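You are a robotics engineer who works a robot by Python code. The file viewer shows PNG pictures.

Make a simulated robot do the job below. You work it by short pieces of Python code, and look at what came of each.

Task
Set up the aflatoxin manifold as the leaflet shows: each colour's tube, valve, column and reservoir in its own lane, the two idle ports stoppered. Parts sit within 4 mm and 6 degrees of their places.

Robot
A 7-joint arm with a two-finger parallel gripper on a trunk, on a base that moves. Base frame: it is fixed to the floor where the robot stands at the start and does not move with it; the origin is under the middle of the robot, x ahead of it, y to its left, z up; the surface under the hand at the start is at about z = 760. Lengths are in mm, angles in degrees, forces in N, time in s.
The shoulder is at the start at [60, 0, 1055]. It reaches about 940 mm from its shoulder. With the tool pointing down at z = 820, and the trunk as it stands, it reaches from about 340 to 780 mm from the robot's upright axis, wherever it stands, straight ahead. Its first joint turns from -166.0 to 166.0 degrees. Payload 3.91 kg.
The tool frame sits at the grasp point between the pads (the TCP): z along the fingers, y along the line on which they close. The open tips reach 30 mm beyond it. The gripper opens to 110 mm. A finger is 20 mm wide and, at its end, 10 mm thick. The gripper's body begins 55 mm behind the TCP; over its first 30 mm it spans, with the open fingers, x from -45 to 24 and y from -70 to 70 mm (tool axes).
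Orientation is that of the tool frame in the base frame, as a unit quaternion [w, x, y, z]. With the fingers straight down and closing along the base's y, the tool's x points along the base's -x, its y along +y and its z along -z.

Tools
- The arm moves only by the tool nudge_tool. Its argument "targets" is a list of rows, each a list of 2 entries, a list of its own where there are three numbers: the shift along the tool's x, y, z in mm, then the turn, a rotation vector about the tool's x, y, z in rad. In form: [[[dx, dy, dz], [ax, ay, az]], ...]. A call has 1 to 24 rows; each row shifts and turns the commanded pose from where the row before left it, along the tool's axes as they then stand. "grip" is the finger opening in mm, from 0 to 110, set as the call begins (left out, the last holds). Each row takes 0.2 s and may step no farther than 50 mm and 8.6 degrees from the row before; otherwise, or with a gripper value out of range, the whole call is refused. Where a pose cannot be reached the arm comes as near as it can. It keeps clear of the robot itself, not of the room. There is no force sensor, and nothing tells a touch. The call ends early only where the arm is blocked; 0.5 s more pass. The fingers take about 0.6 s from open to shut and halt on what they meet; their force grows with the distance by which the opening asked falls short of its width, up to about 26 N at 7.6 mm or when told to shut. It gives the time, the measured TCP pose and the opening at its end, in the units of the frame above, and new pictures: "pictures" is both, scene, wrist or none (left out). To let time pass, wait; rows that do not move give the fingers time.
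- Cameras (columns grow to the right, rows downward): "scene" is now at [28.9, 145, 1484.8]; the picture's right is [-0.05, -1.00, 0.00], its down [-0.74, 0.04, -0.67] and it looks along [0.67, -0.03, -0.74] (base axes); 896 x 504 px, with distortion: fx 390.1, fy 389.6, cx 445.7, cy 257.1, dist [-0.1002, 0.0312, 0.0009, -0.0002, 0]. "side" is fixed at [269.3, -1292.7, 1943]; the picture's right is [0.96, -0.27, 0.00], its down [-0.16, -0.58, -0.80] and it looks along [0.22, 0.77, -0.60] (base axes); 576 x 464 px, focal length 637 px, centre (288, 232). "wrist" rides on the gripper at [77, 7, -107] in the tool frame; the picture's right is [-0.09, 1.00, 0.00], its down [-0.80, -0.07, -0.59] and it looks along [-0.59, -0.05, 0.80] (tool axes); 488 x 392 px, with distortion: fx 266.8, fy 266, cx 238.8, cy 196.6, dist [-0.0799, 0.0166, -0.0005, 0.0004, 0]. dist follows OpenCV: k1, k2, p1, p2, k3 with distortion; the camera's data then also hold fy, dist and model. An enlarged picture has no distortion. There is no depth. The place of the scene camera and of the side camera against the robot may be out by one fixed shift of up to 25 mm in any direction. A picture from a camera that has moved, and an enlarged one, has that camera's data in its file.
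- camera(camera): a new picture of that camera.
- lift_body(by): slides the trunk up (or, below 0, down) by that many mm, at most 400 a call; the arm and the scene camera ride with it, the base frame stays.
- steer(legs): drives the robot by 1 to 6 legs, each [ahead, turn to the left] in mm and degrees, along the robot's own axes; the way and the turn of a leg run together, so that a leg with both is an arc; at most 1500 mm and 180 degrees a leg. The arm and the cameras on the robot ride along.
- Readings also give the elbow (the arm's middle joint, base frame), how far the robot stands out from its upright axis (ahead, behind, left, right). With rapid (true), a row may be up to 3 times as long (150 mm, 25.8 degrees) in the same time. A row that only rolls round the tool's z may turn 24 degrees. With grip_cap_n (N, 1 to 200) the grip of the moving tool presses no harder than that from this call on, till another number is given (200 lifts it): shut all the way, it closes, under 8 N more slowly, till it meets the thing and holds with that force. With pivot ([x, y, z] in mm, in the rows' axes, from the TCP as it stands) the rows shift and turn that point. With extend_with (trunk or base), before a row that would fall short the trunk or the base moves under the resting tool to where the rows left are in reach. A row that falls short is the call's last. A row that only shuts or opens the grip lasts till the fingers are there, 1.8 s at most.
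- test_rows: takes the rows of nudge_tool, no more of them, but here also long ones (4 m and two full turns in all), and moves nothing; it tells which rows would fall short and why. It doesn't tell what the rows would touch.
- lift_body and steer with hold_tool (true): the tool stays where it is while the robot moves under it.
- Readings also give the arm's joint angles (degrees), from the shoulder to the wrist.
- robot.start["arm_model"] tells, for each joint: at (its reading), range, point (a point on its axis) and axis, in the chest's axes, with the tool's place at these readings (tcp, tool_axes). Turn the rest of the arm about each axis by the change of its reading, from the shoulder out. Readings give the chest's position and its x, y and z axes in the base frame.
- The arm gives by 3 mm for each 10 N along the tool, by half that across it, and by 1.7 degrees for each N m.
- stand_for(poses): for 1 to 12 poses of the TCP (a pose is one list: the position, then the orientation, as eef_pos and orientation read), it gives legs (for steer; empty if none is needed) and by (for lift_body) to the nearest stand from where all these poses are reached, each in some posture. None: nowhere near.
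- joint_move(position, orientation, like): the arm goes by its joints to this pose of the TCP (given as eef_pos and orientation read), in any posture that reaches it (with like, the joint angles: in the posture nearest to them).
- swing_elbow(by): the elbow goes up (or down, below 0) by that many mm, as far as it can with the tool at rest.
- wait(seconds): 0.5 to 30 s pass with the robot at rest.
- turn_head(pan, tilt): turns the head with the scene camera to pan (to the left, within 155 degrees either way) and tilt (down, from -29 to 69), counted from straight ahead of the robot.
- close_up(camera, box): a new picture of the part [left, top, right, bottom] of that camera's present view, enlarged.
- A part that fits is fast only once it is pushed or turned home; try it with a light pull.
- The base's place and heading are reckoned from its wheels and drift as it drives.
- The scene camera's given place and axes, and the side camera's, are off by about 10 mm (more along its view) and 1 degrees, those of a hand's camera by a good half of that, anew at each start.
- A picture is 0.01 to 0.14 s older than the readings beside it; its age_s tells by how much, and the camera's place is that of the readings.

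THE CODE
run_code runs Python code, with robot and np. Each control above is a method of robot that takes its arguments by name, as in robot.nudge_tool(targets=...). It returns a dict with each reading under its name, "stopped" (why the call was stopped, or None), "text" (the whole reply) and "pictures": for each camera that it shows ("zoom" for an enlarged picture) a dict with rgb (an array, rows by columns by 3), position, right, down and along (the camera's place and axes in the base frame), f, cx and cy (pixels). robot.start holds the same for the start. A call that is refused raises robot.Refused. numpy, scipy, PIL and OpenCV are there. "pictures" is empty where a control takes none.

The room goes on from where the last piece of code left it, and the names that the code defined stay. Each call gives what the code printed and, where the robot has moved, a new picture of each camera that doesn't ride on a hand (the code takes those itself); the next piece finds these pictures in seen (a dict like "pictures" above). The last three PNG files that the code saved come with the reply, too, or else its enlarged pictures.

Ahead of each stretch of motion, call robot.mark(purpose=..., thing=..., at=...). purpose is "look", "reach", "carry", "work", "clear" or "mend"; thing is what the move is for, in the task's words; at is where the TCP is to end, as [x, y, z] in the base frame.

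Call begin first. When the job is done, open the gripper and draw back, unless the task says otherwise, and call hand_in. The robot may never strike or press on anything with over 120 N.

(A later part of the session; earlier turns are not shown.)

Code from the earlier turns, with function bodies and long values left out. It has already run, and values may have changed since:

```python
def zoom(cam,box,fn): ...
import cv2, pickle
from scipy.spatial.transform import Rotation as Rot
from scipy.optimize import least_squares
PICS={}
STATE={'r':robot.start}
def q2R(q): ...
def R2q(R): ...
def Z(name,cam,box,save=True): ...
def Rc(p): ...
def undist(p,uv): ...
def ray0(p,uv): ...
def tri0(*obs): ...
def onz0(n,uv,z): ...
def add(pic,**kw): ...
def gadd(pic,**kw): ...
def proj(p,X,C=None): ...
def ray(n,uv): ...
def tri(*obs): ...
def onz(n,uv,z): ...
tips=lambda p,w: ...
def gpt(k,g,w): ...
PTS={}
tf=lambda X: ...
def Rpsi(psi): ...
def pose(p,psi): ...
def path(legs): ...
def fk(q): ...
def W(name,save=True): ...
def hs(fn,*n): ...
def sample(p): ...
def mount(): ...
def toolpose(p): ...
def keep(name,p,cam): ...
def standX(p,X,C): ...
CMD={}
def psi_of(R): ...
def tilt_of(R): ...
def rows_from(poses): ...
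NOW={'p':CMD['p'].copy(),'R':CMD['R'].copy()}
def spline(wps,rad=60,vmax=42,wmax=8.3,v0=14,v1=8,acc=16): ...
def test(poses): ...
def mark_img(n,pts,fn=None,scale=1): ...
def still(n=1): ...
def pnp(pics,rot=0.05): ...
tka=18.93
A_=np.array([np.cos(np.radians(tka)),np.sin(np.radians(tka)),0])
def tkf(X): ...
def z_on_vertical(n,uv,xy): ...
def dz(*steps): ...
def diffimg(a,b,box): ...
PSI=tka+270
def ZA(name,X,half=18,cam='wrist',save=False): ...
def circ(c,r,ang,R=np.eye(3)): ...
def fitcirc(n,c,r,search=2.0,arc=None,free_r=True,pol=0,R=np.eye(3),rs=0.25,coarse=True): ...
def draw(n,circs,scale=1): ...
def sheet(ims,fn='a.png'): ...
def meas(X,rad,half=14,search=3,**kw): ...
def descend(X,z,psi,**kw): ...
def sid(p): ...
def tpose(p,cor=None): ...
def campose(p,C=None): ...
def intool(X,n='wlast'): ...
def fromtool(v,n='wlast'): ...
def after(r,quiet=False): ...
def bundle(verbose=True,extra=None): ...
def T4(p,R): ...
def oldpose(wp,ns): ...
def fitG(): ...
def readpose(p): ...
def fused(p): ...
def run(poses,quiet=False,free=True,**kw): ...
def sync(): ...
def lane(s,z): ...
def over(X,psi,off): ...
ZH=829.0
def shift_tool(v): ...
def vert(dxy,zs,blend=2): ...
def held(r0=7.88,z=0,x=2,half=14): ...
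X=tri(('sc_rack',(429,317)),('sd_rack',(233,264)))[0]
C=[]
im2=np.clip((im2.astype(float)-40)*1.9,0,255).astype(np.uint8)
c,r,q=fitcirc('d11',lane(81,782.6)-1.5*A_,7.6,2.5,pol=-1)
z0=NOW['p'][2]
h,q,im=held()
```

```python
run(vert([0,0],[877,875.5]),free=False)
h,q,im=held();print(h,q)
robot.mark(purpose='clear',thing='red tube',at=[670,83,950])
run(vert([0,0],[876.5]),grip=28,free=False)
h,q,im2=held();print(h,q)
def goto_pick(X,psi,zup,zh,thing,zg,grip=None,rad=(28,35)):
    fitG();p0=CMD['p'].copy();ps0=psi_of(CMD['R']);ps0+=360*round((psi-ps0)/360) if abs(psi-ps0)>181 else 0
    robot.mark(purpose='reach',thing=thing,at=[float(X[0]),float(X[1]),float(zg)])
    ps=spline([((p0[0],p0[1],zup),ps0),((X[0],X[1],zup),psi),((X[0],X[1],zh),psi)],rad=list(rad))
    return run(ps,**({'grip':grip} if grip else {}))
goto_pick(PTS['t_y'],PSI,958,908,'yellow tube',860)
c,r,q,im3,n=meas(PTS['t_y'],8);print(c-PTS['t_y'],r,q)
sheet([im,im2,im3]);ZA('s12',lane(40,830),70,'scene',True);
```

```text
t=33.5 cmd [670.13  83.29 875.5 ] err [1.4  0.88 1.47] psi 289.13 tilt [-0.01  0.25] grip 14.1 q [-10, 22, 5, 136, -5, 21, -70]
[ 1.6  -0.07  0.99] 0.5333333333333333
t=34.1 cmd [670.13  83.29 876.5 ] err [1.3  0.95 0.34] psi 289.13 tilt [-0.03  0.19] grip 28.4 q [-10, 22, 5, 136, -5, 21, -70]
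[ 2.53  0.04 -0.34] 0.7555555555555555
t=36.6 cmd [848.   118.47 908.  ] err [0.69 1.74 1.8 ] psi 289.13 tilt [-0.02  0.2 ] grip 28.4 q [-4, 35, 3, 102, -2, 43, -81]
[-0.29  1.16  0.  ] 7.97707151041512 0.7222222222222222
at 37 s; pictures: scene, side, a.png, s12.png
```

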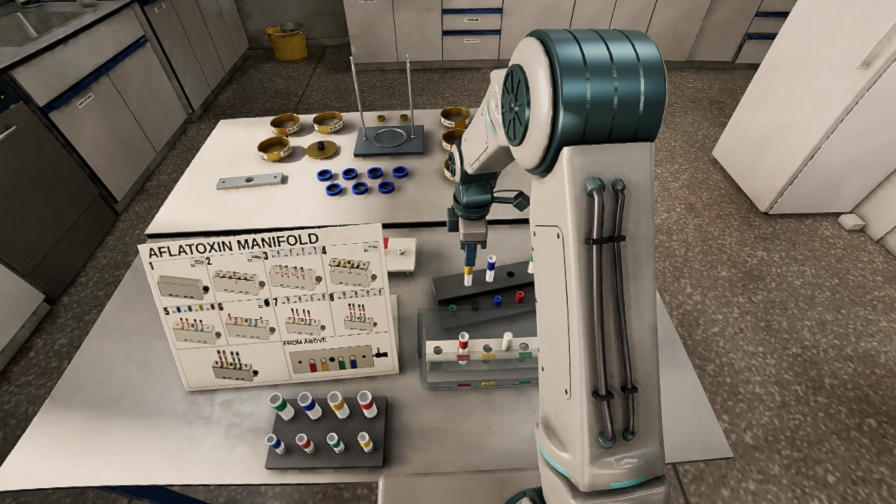

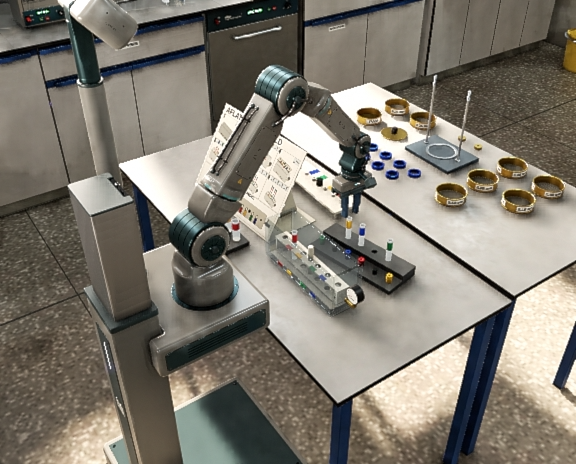

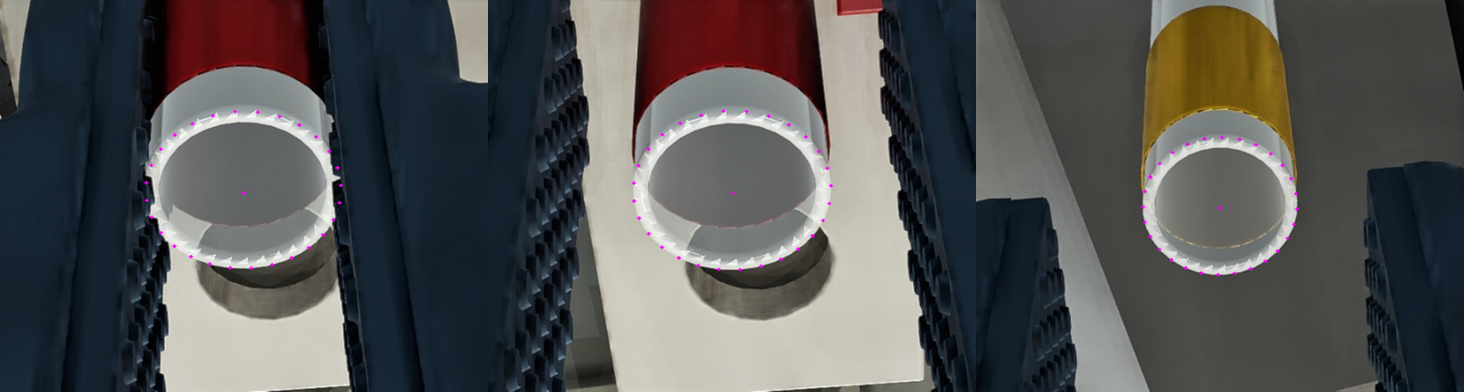

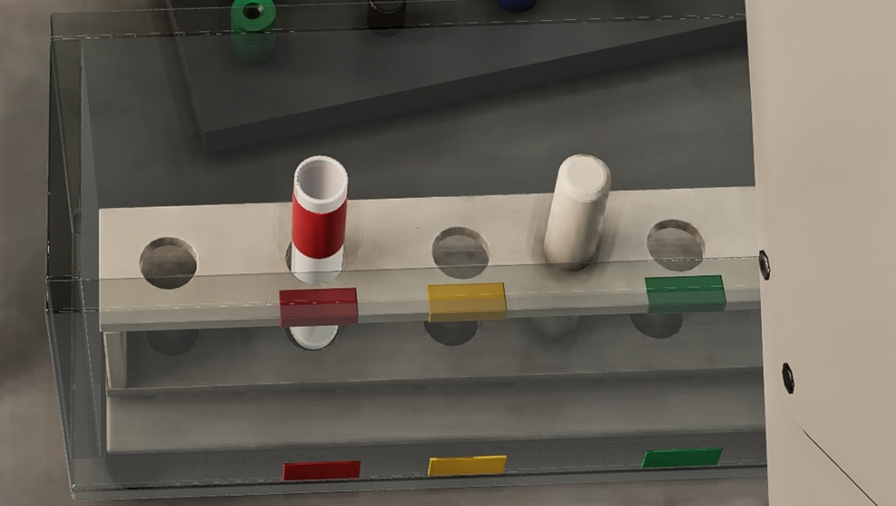

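```python
for s in (127,35,-33):
    c_,r,q=fitcirc('s12',lane(s,829)-1.2*A_,9,1.5);print('up',tkf(c_),r,q)
c_,r,q=fitcirc('s12',lane(80,876.6)-1.2*A_,7.9,2.5,pol=-1);print('red top',tkf(c_),r,q)
def go_down_to(X,z,**kw):
    """X is where the TCP is to be, as measured from the present stop"""
    d=np.array(X)-NOW['p'];g=CMD['p']+[d[0],d[1],z-NOW['p'][2]]
    ps=spline([(CMD['p']+[d[0],d[1],-min(20,0.5*(CMD['p'][2]-g[2]))],psi_of(CMD['R'])),(g,psi_of(CMD['R']))],rad=10,vmax=22,v0=10,v1=5,acc=10)
    return run(ps,**kw)
go_down_to(c,860)
run(still(),grip=0)
h0,q,im0=held(z=-5,x=0);print('held',h0,q)
def carry(thing,X,psi,off,zup,zh,zend,rad=(55,35),slow=(3,5,9)):
    fitG();g=over(X,psi,off);first=dz(*slow);keepc=dict(CMD);CMD['p']=first[-1][0].copy();p0=CMD['p']
    ps0=psi_of(CMD['R']);ps0+=360*round((psi-ps0)/360) if abs(psi-ps0)>181 else 0
    ps=first+spline([((p0[0],p0[1],zup),ps0),((g[0],g[1],zup),psi),((g[0],g[1],zh),psi)],rad=list(rad),v0=18,vmax=40)
    CMD.update(keepc)
    robot.mark(purpose='carry',thing=thing,at=[float(g[0]),float(g[1]),float(zend)])
    return run(ps)
carry('yellow tube',lane(35,0)-1.2*A_,PSI,h0,1015,945,872)
h,q,im=held(z=-3,x=h0[0]);print('held',h,q)
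W('w10',False);sheet([im0,im,PICS['w10']['rgb']])
```

```text
up [ -1.43 126.81 829.  ] 9.040209668322914 0.7222222222222222
up [ -1.19  34.99 829.  ] 9.058370527976606 0.8
up [ -1.   -32.91 829.  ] 9.096489270898383 0.7666666666666667
red top [ -0.94  80.2  876.6 ] 8.052076879851125 0.7444444444444445
t=38.0 cmd [847.32 118.68 859.01] err [ 0.55  0.16 -0.05] psi 289.14 tilt [-0.06  0.15] grip 28.4 q [-4, 40, 3, 103, -3, 37, -80]
t=38.5 cmd [847.32 118.68 859.01] err [0.51 0.15 0.14] psi 289.14 tilt [-0.05  0.15] grip 14.9 q [-4, 40, 3, 103, -3, 37, -80]
held [-1.27 -0.05 -5.78] 0.6444444444444445
t=42.0 cmd [685.81  37.12 945.  ] err [0.11 0.69 0.91] psi 289.15 tilt [-0.06  0.1 ] grip 14.9 q [-1, 10, 6, 136, -2, 33, -81]
held [-2.44 -0.24 -4.45] 0.5222222222222223
at 42 s; pictures: scene, side, a.png
```

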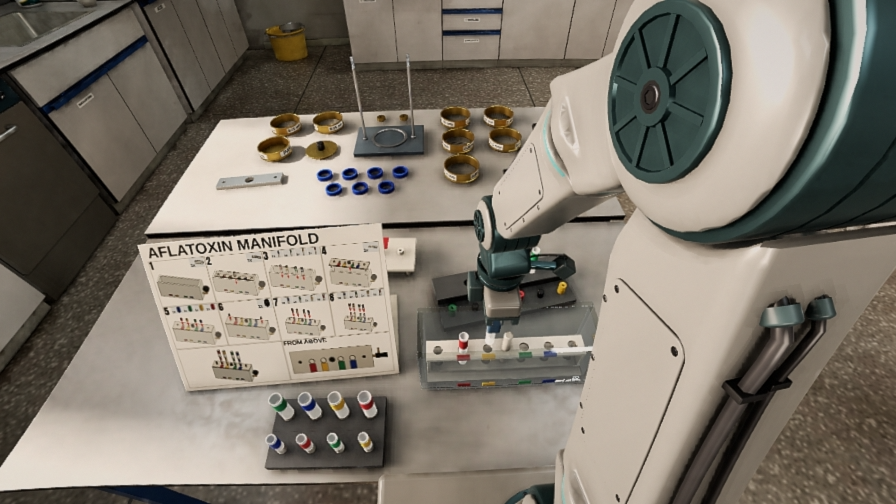

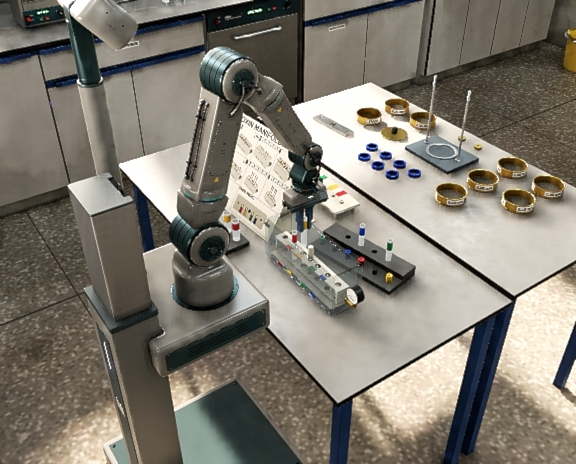

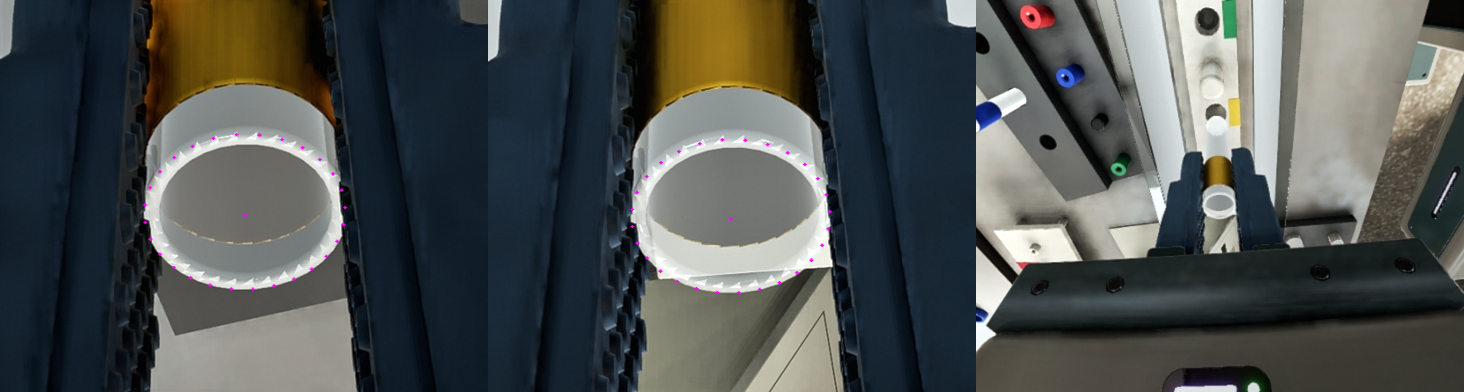

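```python
def tube_check(s,ztop,x0):
    n='m%d'%len(PICS);X=lane(s,ZH)-1.2*A_;ZA(n,X,20)
    ch,r,q=fitcirc(n,X,9.05,2.5,arc=[PSI-85,PSI+85],free_r=False);hh=intool(ch);print('hole',tkf(ch),q,hh)
    cb,rb,q=fitcirc(n,fromtool([x0,0,ztop+95]),7.6,2.5,arc=[PSI-80,PSI+80],pol=-1,rs=.1);hb=intool(cb);print('end',hb,rb,q)
    im=draw(n,[(ch,r),(cb,rb)])
    m='m%d'%len(PICS);ZA(m,X+[0,0,10],30,'scene')
    c1,r1,q1=fitcirc(m,cb,7.7,2,arc=[tka+90,tka+270],pol=-1,rs=.1);c2,r2,q2=fitcirc(m,ch,9.05,1.5,arc=[tka+100,tka+260],free_r=False)
    print('scene: hole-end (depth,left)',tkf(c2)-tkf(c1),q1,q2,' wrist:',tkf(ch)-tkf(cb))
    sheet([im,draw(m,[(c1,r1),(c2,r2)])[50:450,200:700]])
    return hh-hb
d=tube_check(35,-5.5,-1.5);print(d)
```

```text
hole [ -0.29  35.73 829.  ] 0.9534883720930233 [ -1.42  -0.85 116.5 ]
end [-0.39 -0.39 89.5 ] 7.5415853865478955 0.875
scene: hole-end (depth,left) [  1.29   0.97 -27.  ] 0.5777777777777777 0.8  wrist: [  0.44   1.09 -27.  ]
[-1.03 -0.46 27.  ]
at 42 s; pictures: a.png
```

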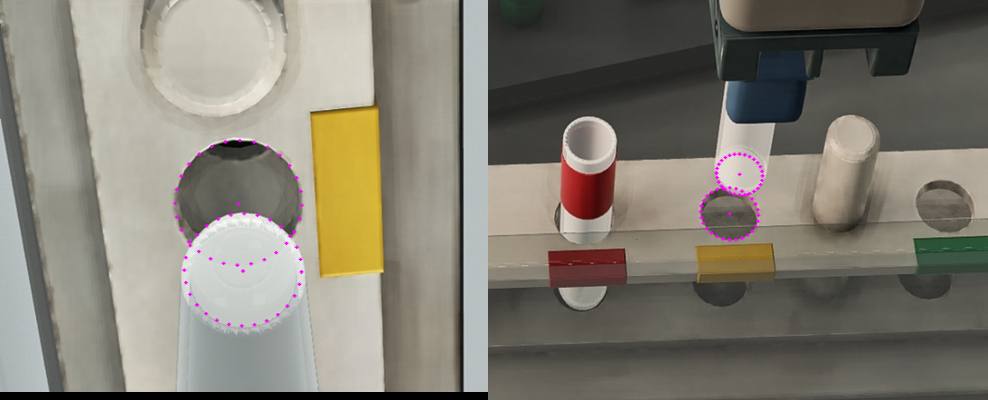

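```python
def tube_in(d,ztop,thing):
    zs=876.6+ztop;z0=CMD['p'][2]
    run(vert(shift_tool(d),[z0-6,z0-13,z0-20,z0-28,z0-39,z0-51,zs+12,zs+5,zs,zs-3,zs-4.5]),free=False)
    h,q,im=held(z=ztop,x=0);print('held',h,q,'top z',NOW['p'][2]-ztop)
    assert NOW['err'][2]<7
    robot.mark(purpose='clear',thing=thing,at=[float(CMD['p'][0]),float(CMD['p'][1]),950])
    run(vert([0,0],[zs-0.5]),grip=28,free=False)
    return im
im=tube_in(d,-5.5,'yellow tube')
goto_pick(PTS['t_g'],PSI,958,908,'green tube',860)
c,r,q,im3,n=meas(PTS['t_g'],8);print(c-PTS['t_g'],r,q)
ZA('s12',lane(40,830),70,'scene');sheet([im,im3,PICS['s12']['rgb'][100:400,200:700]])
```

```text
t=44.3 cmd [685.9   38.25 866.6 ] err [-0.84  1.58  3.17] psi 289.17 tilt [-0.01  0.22] grip 14.9 q [-3, 22, 4, 138, -5, 19, -78]
held [-1.76 -0.13 -5.19] 0.5888888888888889 top z 875.2659817985393
t=44.9 cmd [685.9   38.25 870.6 ] err [-0.84  1.66 -1.04] psi 289.18 tilt [-0.01  0.21] grip 28.0 q [-3, 22, 4, 138, -5, 19, -78]
t=47.6 cmd [923.99 -10.6  908.  ] err [-0.65  1.77 -0.32] psi 289.08 tilt [0.06 0.2 ] grip 28.0 q [10, 38, 2, 96, -1, 46, -98]
[0.37 0.85 0.  ] 7.997510926284069 0.7222222222222222
at 48 s; pictures: scene, side, a.png
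```

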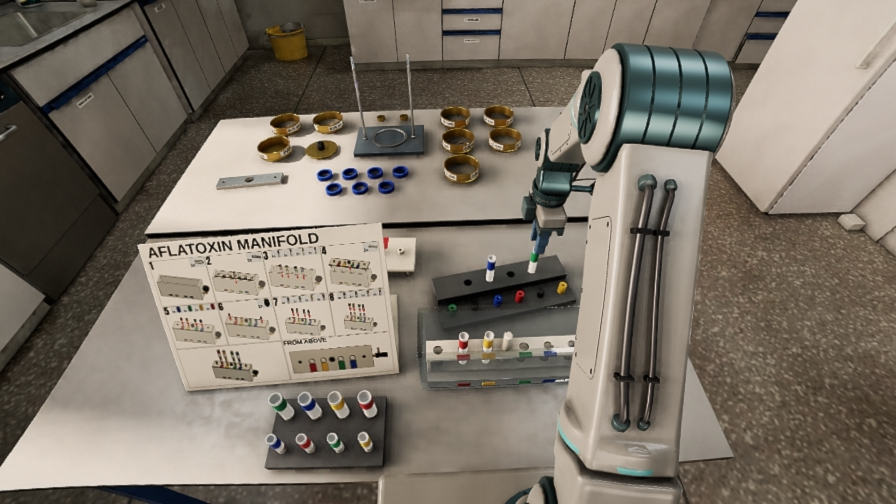

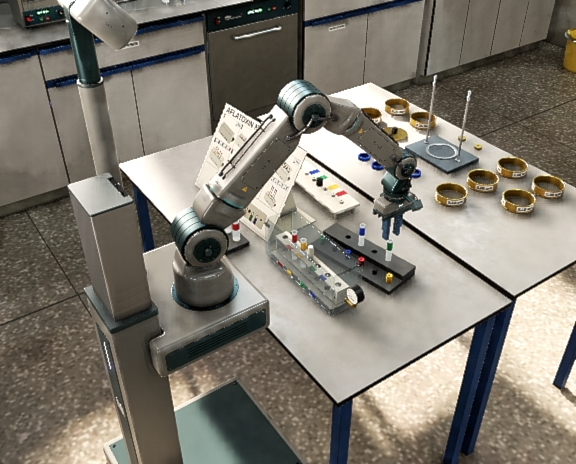

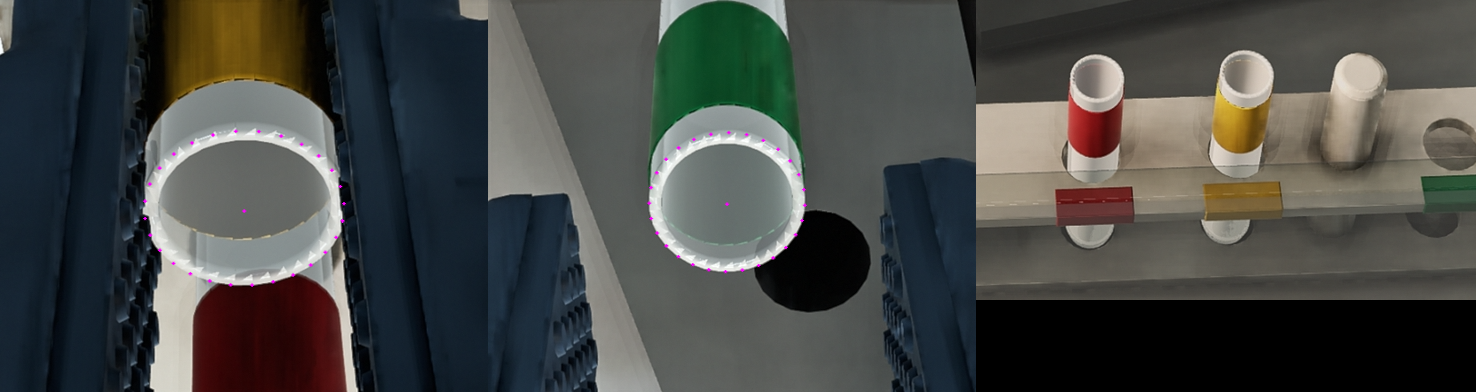

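```python
go_down_to(c,860)
run(still(),grip=0)
h0,q,im0=held(z=-5,x=0);print('held',h0,q)
carry('green tube',lane(-33,0)-0.8*A_,PSI,h0,1015,942,872)
h,q,im=held(z=-5,x=h0[0]);print('held',h,q)
d=tube_check(-33,-5.3,h0[0]);print(d)
```

```text
t=48.8 cmd [924.71 -10.73 860.18] err [-1.47  0.11 -0.98] psi 289.19 tilt [-0.05  0.08] grip 28.0 q [10, 43, 2, 96, -2, 40, -98]
t=49.4 cmd [924.71 -10.73 860.18] err [-1.49  0.11 -0.79] psi 289.19 tilt [-0.03  0.08] grip 14.9 q [10, 43, 2, 96, -1, 40, -98]
held [-1.65 -0.13 -5.2 ] 0.6
t=52.8 cmd [708.3  -27.46 942.  ] err [-0.23 -1.89 -1.43] psi 289.17 tilt [0.03 0.13] grip 14.9 q [8, 11, 3, 137, -1, 32, -94]
held [-2.34 -0.24 -4.44] 0.4888888888888889
hole [ -0.16 -33.42 829.  ] 0.9302325581395349 [ -1.94  -1.09 112.22]
end [-0.31 -0.38 89.7 ] 7.558468194062625 0.9
scene: hole-end (depth,left) [  0.91   1.69 -22.52] 0.6 0.65  wrist: [  0.73   1.68 -22.52]
[-1.63 -0.7  22.52]
at 53 s; pictures: scene, side, a.png
```

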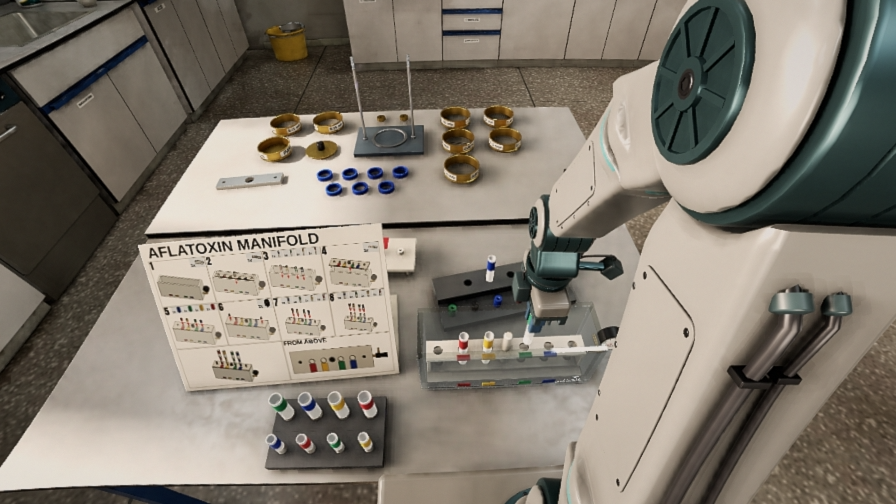

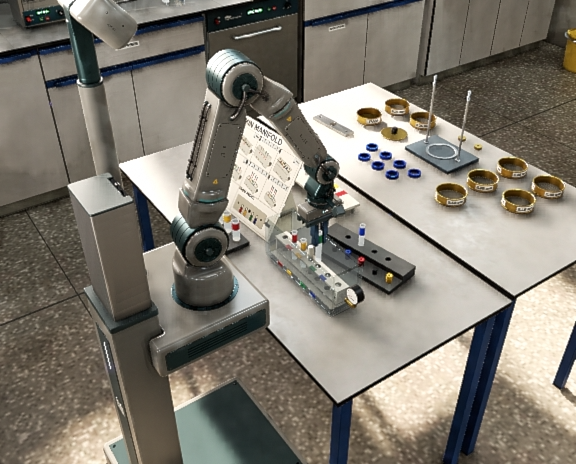

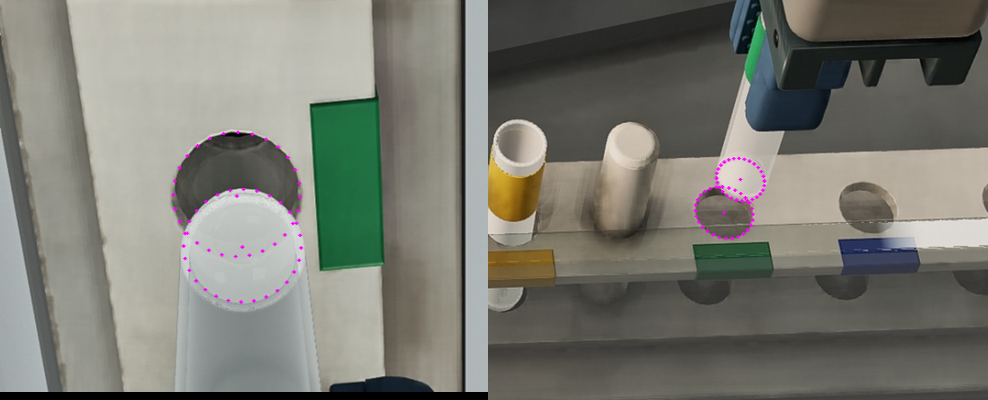

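```python
im=tube_in(d,-5.5,'green tube')
goto_pick(PTS['t_b'],PSI,958,908,'blue tube',860)
c,r,q,im3,n=meas(PTS['t_b'],8);print(c-PTS['t_b'],r,q)
ZA('s12',lane(20,830),70,'scene');sheet([im,im3,PICS['s12']['rgb'][100:400,200:700]])
```

```text
t=55.1 cmd [708.43 -25.69 866.6 ] err [ 0.14 -0.65  3.73] psi 289.18 tilt [0.   0.14] grip 14.9 q [7, 22, 2, 139, -2, 19, -92]
held [ 2.19  0.14 -4.  ] 0.5777777777777777 top z 875.8342829681632
t=55.9 cmd [708.43 -25.69 870.6 ] err [-0.33 -0.5  -0.86] psi 289.14 tilt [-0.08  0.18] grip 27.9 q [7, 22, 2, 139, -2, 19, -92]
t=58.3 cmd [873.3   75.78 908.  ] err [ 0.46 -0.06  0.26] psi 289.06 tilt [-0.02  0.16] grip 27.9 q [1, 36, 3, 101, -2, 43, -86]
[0.   0.71 0.  ] 7.975533998988015 0.7555555555555555
at 58 s; pictures: scene, side, a.png
```

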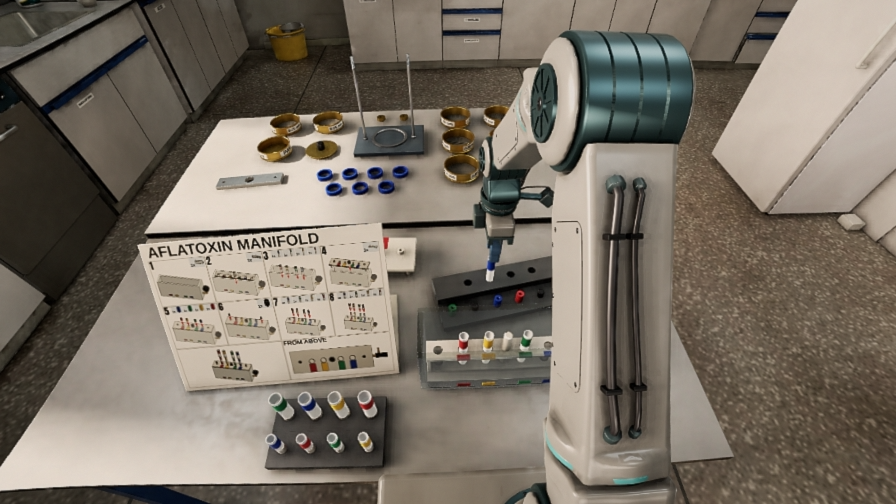

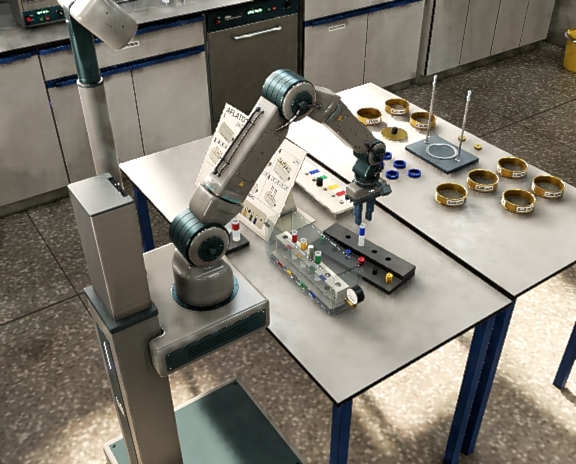

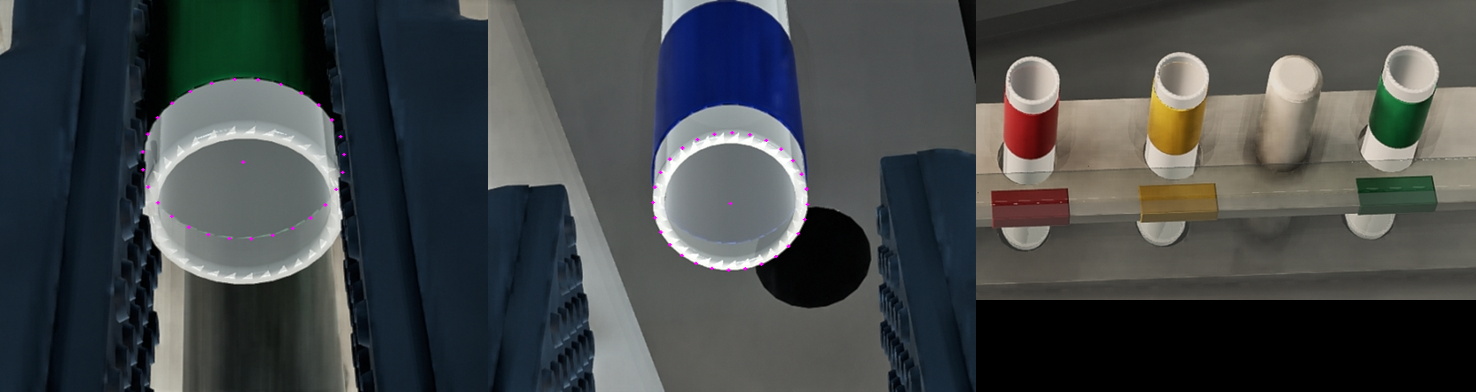

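```python
go_down_to(c,860)
run(still(),grip=0)
h0,q,im0=held(z=-5,x=-1);print('held',h0,q)
carry('blue tube',lane(-79,0)-0.3*A_,PSI,(-0.4,-0.3),1015,942,872)
h,q,im=held(z=-5,x=-1);print('held',h,q)
d=tube_check(-79,-5.3,-0.5);print(d)
```

```text
t=59.7 cmd [873.05  76.53 859.86] err [ 0.25 -0.24 -0.88] psi 289.10 tilt [0.   0.18] grip 27.9 q [1, 41, 3, 102, -3, 37, -86]
t=60.3 cmd [873.05  76.53 859.86] err [ 0.25 -0.2  -0.79] psi 289.10 tilt [0.   0.17] grip 15.0 q [1, 41, 3, 102, -3, 37, -86]
held [-1.23 -0.11 -5.55] 0.6333333333333333
t=63.7 cmd [723.13 -69.68 942.  ] err [-1.08  0.04 -1.48] psi 289.13 tilt [0.02 0.13] grip 14.9 q [14, 12, 1, 136, 0, 33, -102]
held [-2.38 -0.18 -4.28] 0.5333333333333333
hole [ -0.01 -78.57 829.  ] 0.9302325581395349 [ -0.38  -1.02 112.19]
end [-0.08 -0.4  89.7 ] 7.493985488960944 0.9
scene: hole-end (depth,left) [  0.34   0.92 -22.49] 0.4 0.675  wrist: [  0.64   0.36 -22.49]
[-0.31 -0.62 22.49]
at 64 s; pictures: scene, side, a.png
```

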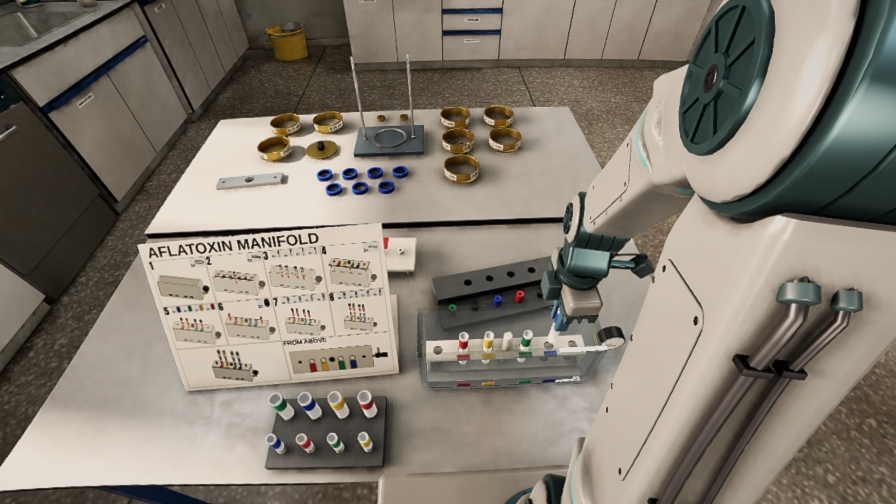

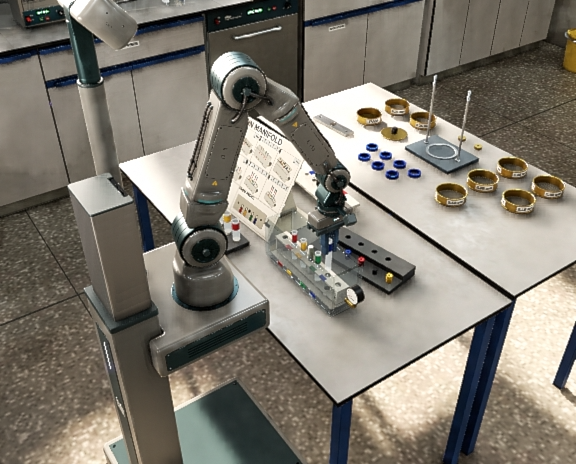

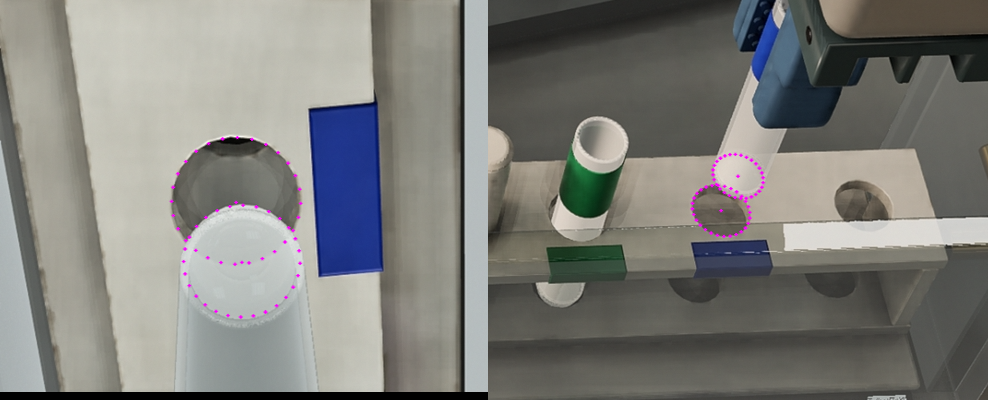

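```python
im=tube_in([-0.5,-0.6],-5.5,'blue tube')
print(PTS['L_e'],PTS['L_r'],PTS['L_c1'],PTS['L_c2'],PTS['lf_tr'],PTS['lf_tl'])
u=PTS['L_r']-PTS['L_e'];print(np.linalg.norm(u),np.degrees(np.arctan2(u[1],u[0])))
for k,uv in [('y',(272.5,216)),('g',(207,163)),('b',(164,129))]: print(k,onz('sd_lid',uv,PTS['L_e'][2]))
kn=0.5*(onz('sd_lid',(272.5,216),PTS['L_e'][2])+onz('sd_lid',(207,163),PTS['L_e'][2]));print(kn,z_on_vertical('sd_lid',(240,171),kn),z_on_vertical('sd_lid',(240,201),kn))
CH0=np.array([331.6,-129.6,1055.2]);RCH=Rot.from_euler('z',19.6,degrees=True).as_matrix()
def fkw(q):
    t,R,pts,ax=fk(q);return RCH@t+CH0,RCH@R,pts@RCH.T+CH0
def ik(p,R,q0):
    q0=np.array(q0,float)
    def f(q):
        t,Rq,_=fkw(q);return np.r_[t-p,Rot.from_matrix(Rq@R.T).as_rotvec()*300,(q-q0)*0.02,q[2]*0.1]
    s=least_squares(f,q0);return s.x,np.abs(s.fun[:6]).max()
def segdist(a,b,c,d):
    A=a+np.linspace(0,1,60)[:,None]*(b-a);B=c+np.linspace(0,1,80)[:,None]*(d-c);D=np.linalg.norm(A[:,None]-B[None],axis=2);i=np.unravel_index(D.argmin(),D.shape);return D.min(),A[i[0]],B[i[1]]
for z in (830,850,900,950):
    q,e=ik(np.array([kn[0],kn[1],z]),Rpsi(376),[-30,60,0,40,0,70,-145]);t,R,pts=fkw(q)
    print(z,q,e,segdist(pts[4],pts[5],PTS['lf_tr'],PTS['lf_tl']),'wrist',pts[5])
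```

```text
t=66.1 cmd [723.53 -69.01 866.6 ] err [0.08 0.32 3.13] psi 289.23 tilt [0.23 0.24] grip 14.9 q [14, 23, 2, 137, -1, 20, -102]
held [-2.01 -0.16 -4.68] 0.6222222222222222 top z 875.2312430087145
t=66.9 cmd [723.53 -69.01 870.6 ] err [ 0.68  0.32 -1.15] psi 289.15 tilt [-0.13  0.1 ] grip 27.9 q [14, 23, 1, 137, -1, 20, -101]
[885.49 290.64 809.51] [872.5  334.9  809.51] [846.68 245.5  798.29] [942.58 274.11 798.29] [ 756.41  252.22 1025.29] [ 589.63  634.12 1025.29]
46.128018522974514 106.35367141382956
y [859.08 379.06 809.51]
g [839.64 443.48 809.51]
b [826.15 486.46 809.51]
[849.36 411.27 809.51] (np.float64(821.7969218852634), np.float64(0.0029398537077782215)) (np.float64(801.5271308334204), np.float64(0.5709408247600838))
830 [ -28.86   68.27    0.02   48.84   -0.03   62.89 -147.51] 0.001399261650548708 (np.float64(81.68355294842543), array([ 770.88,  322.59, 1095.69]), array([ 733.19,  305.4 , 1025.29])) wrist [ 849.45  411.32 1035.  ]
850 [ -28.86   66.56    0.02   48.98   -0.03   64.46 -147.52] 0.0013658653915626928 (np.float64(95.73145872295918), array([ 772.21,  324.1 , 1110.68]), array([ 733.19,  305.4 , 1025.29])) wrist [ 849.45  411.32 1055.  ]
900 [ -28.86   62.87    0.02   48.1    -0.02   69.03 -147.52] 0.0011596885655080769 (np.float64(131.40728807357132), array([ 777.01,  329.52, 1146.89]), array([ 731.08,  310.23, 1025.29])) wrist [ 849.45  411.31 1105.  ]
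950 [ -28.87   60.13    0.02   45.32   -0.02   74.55 -147.52] 0.0005588562232787808 (np.float64(167.49619971514045), array([ 777.25,  329.79, 1185.1 ]), array([ 731.08,  310.23, 1025.29])) wrist [ 849.45  411.31 1155.  ]
at 67 s; pictures: scene, side, 199_zoom.png
```

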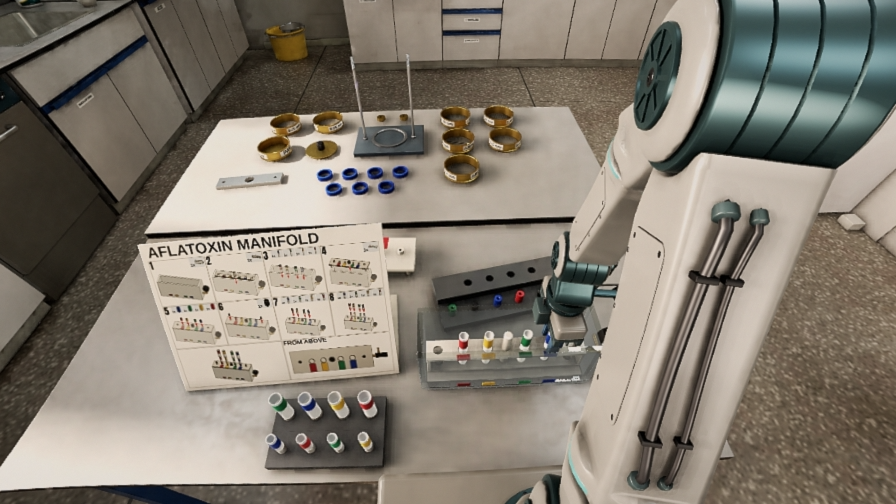

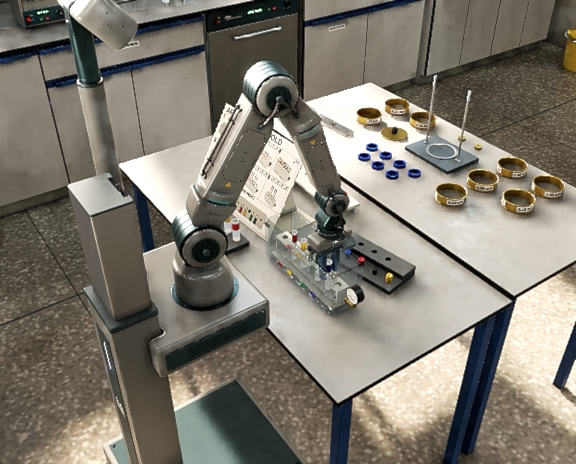

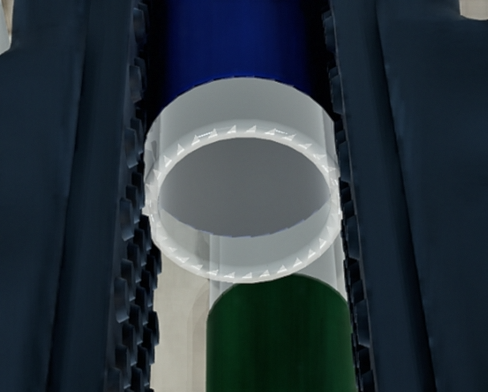

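```python
fitG();p0=CMD['p'].copy();LPSI=376.4
ps=spline([((p0[0],p0[1],965),PSI),((890,175,965),365),((kn[0],kn[1],945),LPSI),((kn[0],kn[1],890),LPSI)],rad=[28,90,35],vmax=44)
test(ps)
robot.mark(purpose='reach',thing='lid',at=[float(kn[0]),float(kn[1]),833])
if len(ps)<=24: run(ps,grip=30)
W('w11');
```

```text
20 every row is in reach
t=71.3 cmd [849.36 411.27 890.  ] err [ 1.46  0.21 -0.82] psi 16.19 tilt [ 0.18 -0.07] grip 29.9 q [-21, 65, 19, 48, -19, 69, -140]
at 71 s; pictures: scene, side, w11.png
```

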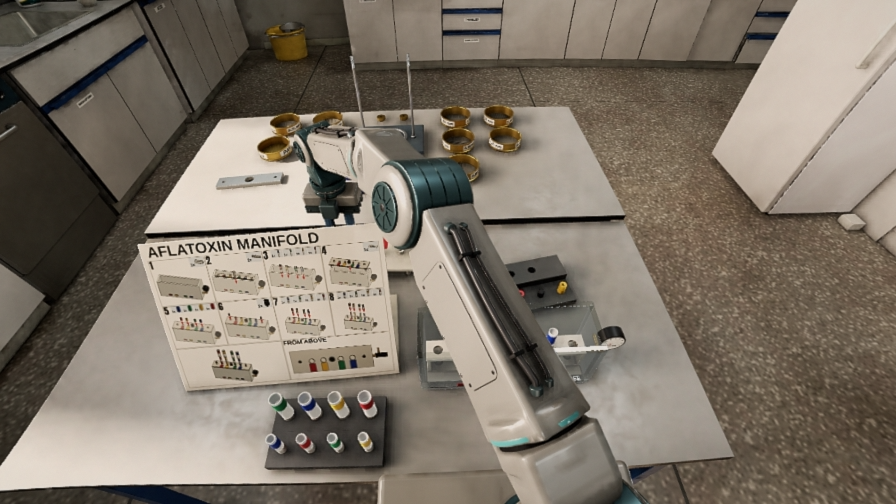

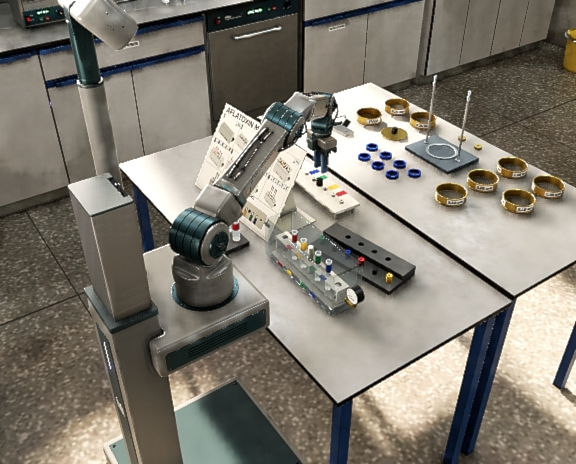

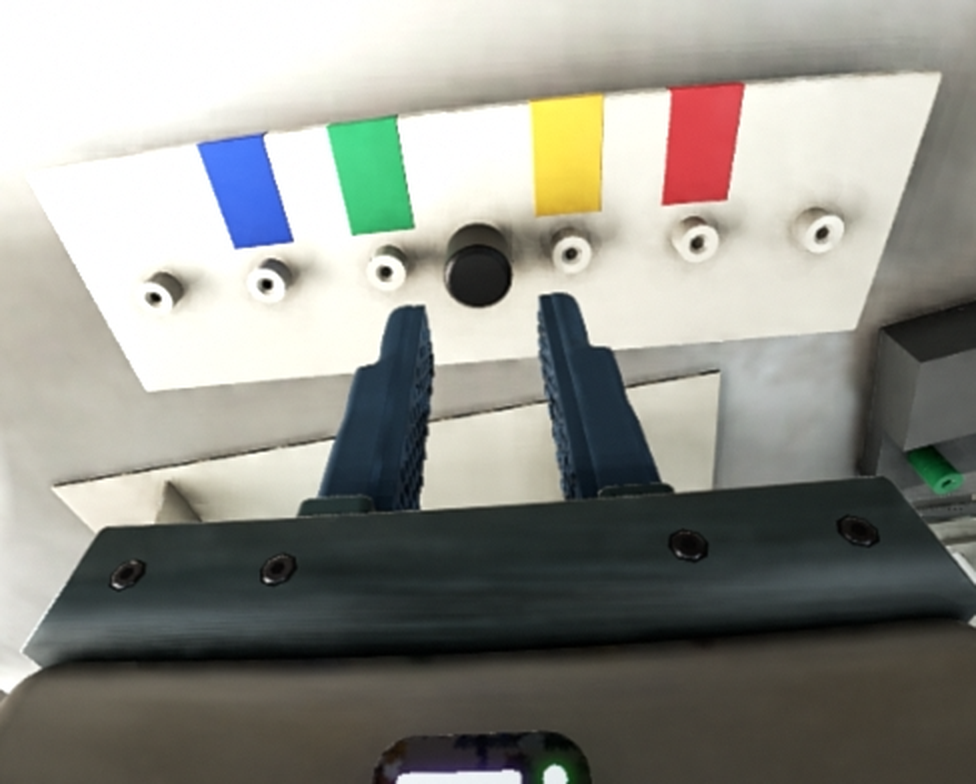

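```python
ul=np.array([np.cos(np.radians(106.4)),np.sin(np.radians(106.4)),0])
ims=[];PP=[]
for s in (-126,-80,-34,34,80,126):
    c,r,q,im,n=meas(kn+s*ul,7,half=12,search=3,rs=1);PP.append(c);print(s,c,round(r,2),q);ims.append(im[46:346,94:394])
c,r,q,im,n=meas(kn+[0,0,12.3],11.5,half=20,rs=1);print('knob',c,r,q)
sheet(ims[:3]+[im],'a.png');sheet(ims[3:],'b.png')
PP=np.array(PP);lc=PP.mean(0);d=PP[5]+PP[4]-PP[0]-PP[1];print(lc,np.degrees(np.arctan2(d[1],d[0])),np.linalg.norm(np.diff(PP,axis=0),axis=1))
def ik2(p,R,q0):
    q0=np.array(q0,float)
    def f(q):
        t,Rq,_=fkw(q);return np.r_[t-p,Rot.from_matrix(Rq@R.T).as_rotvec()*300,(q-q0)*0.02]
    s=least_squares(f,q0);return s.x
q0=STATE['r']['joint angles'];print(fkw(q0)[0])
for z in (890,833):
    q=ik2(np.array([kn[0],kn[1],z]),Rpsi(376.4),q0);t,R,pts=fkw(q)
    print(q,[segdist(pts[i],pts[j],PTS['lf_tr'],PTS['lf_tl'])[0] for i,j in [(1,3),(3,4),(4,5),(5,6)]])
ZA('d12',PTS['lf_tr']+[30,60,30],190,'side',True);
```

```text
-126 [884.78 291.62 809.51] 7.01 0.9222222222222223
-80 [871.56 335.79 809.51] 7.01 0.9222222222222223
-34 [858.38 379.92 809.51] 7.0 0.9555555555555556
34 [838.89 445.18 809.51] 6.99 0.9666666666666667
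80 [825.69 489.28 809.51] 7.0 0.9888888888888889
126 [812.53 533.37 809.51] 6.99 1.0
knob [849.31 412.52 821.81] 11.652193561911917 0.5111111111111111
[848.64 412.53 809.51] 106.63907098834746 [46.11 46.06 68.1  46.04 46.02]
[849.78 411.3  889.93]
[ -21.33   64.7    19.43   48.43  -18.76   69.26 -140.03] [np.float64(224.8549547257674), np.float64(159.18150987678533), np.float64(124.75486573218069), np.float64(148.84853786373853)]
[ -21.53   69.14   18.76   48.88  -19.47   64.38 -139.68] [np.float64(198.79272665187773), np.float64(120.02007670443001), np.float64(85.05995670029489), np.float64(148.9257277364545)]
at 71 s; pictures: a.png, b.png, d12.png
```

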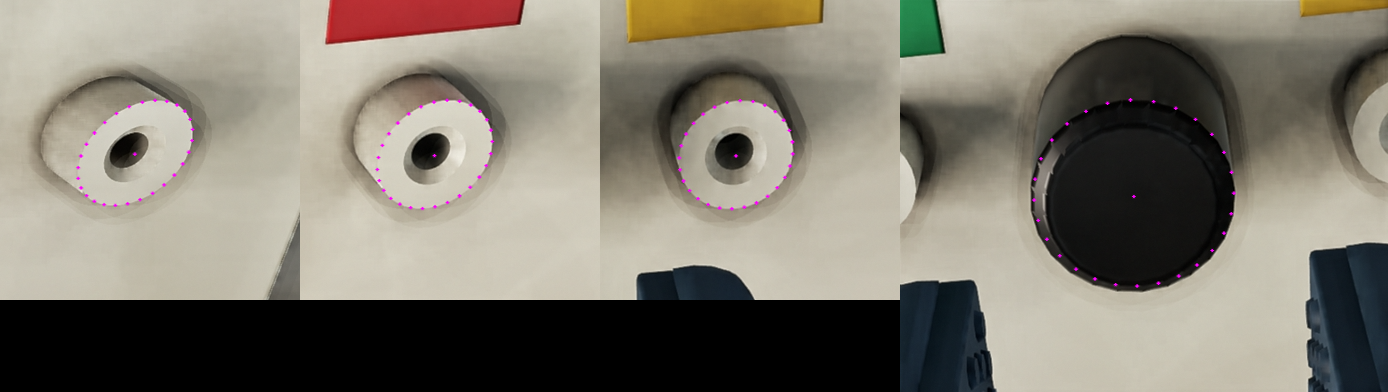

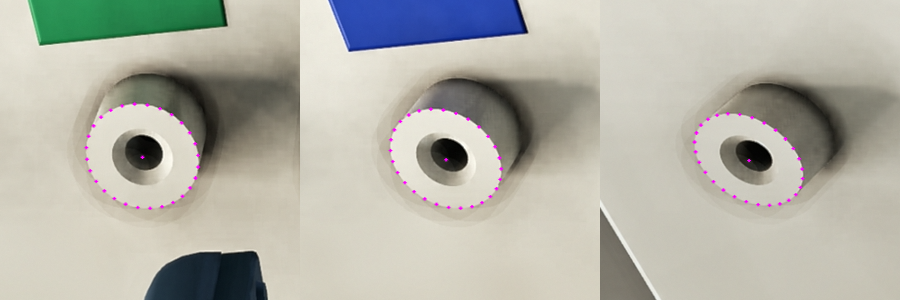

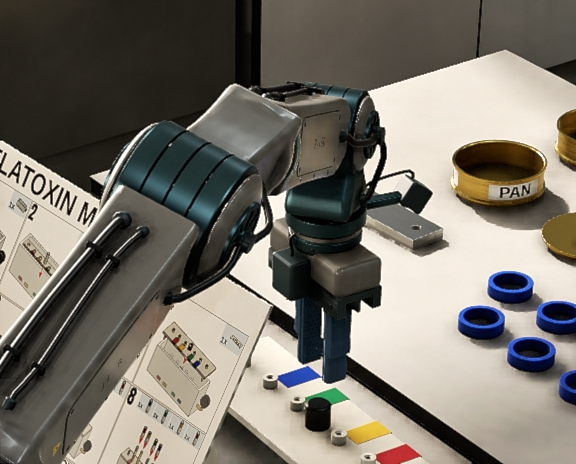

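```python
def go_down_to(X,z,dpsi=0,**kw):
    d=np.array(X)-NOW['p'];g=CMD['p']+[d[0],d[1],z-NOW['p'][2]];a=psi_of(CMD['R'])+dpsi
    ps=spline([(CMD['p']+[d[0],d[1],-min(20,0.5*(CMD['p'][2]-g[2]))],a),(g,a)],rad=10,vmax=20,v0=10,v1=4,acc=8)
    return run(ps,**kw)
go_down_to(lc,833.5,16.64-psi_of(NOW['R']))
def lid_in_hand(zt,show=None):
    P=[];ims=[]
    for s in (-126,-80,80,126):
        n='m%d'%len(PICS);X=fromtool([0,s,zt]);ZA(n,X,12);c,r,q=fitcirc(n,X,7,3,R=NOW['R'],rs=.3);o=campose(PICS[n])[0]
        P.append(intool(c));ims.append(draw(n,[(c,r,NOW['R'])])[46:346,94:394])
        if q<0.7: print('weak',s,q)
    P=np.array(P);return P,ims
P,ims=lid_in_hand(24);print(P)
assert abs(P[:,1].mean())<2
run(still(),grip=0)
P,ims=lid_in_hand(24);print(P)
W('w12');
```

```text
t=72.6 cmd [847.84 412.41 833.95] err [ 0.06  0.74 -0.24] psi 16.69 tilt [ 0.23 -0.07] grip 29.9 q [-22, 69, 19, 49, -20, 64, -140]
[[   1.65 -124.82   24.  ]
 [   1.66  -79.09   24.  ]
 [   1.65   79.53   24.  ]
 [   1.67  125.01   24.  ]]
t=73.6 cmd [847.84 412.41 833.95] err [ 0.14  0.48 -0.46] psi 16.69 tilt [ 0.26 -0.08] grip 23.6 q [-22, 69, 19, 49, -20, 64, -140]
[[   0.97 -126.27   24.  ]
 [   0.99  -80.13   24.  ]
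 [   1.01   79.85   24.  ]
 [   1.03  125.69   24.  ]]
at 74 s; pictures: scene, side, w12.png
```

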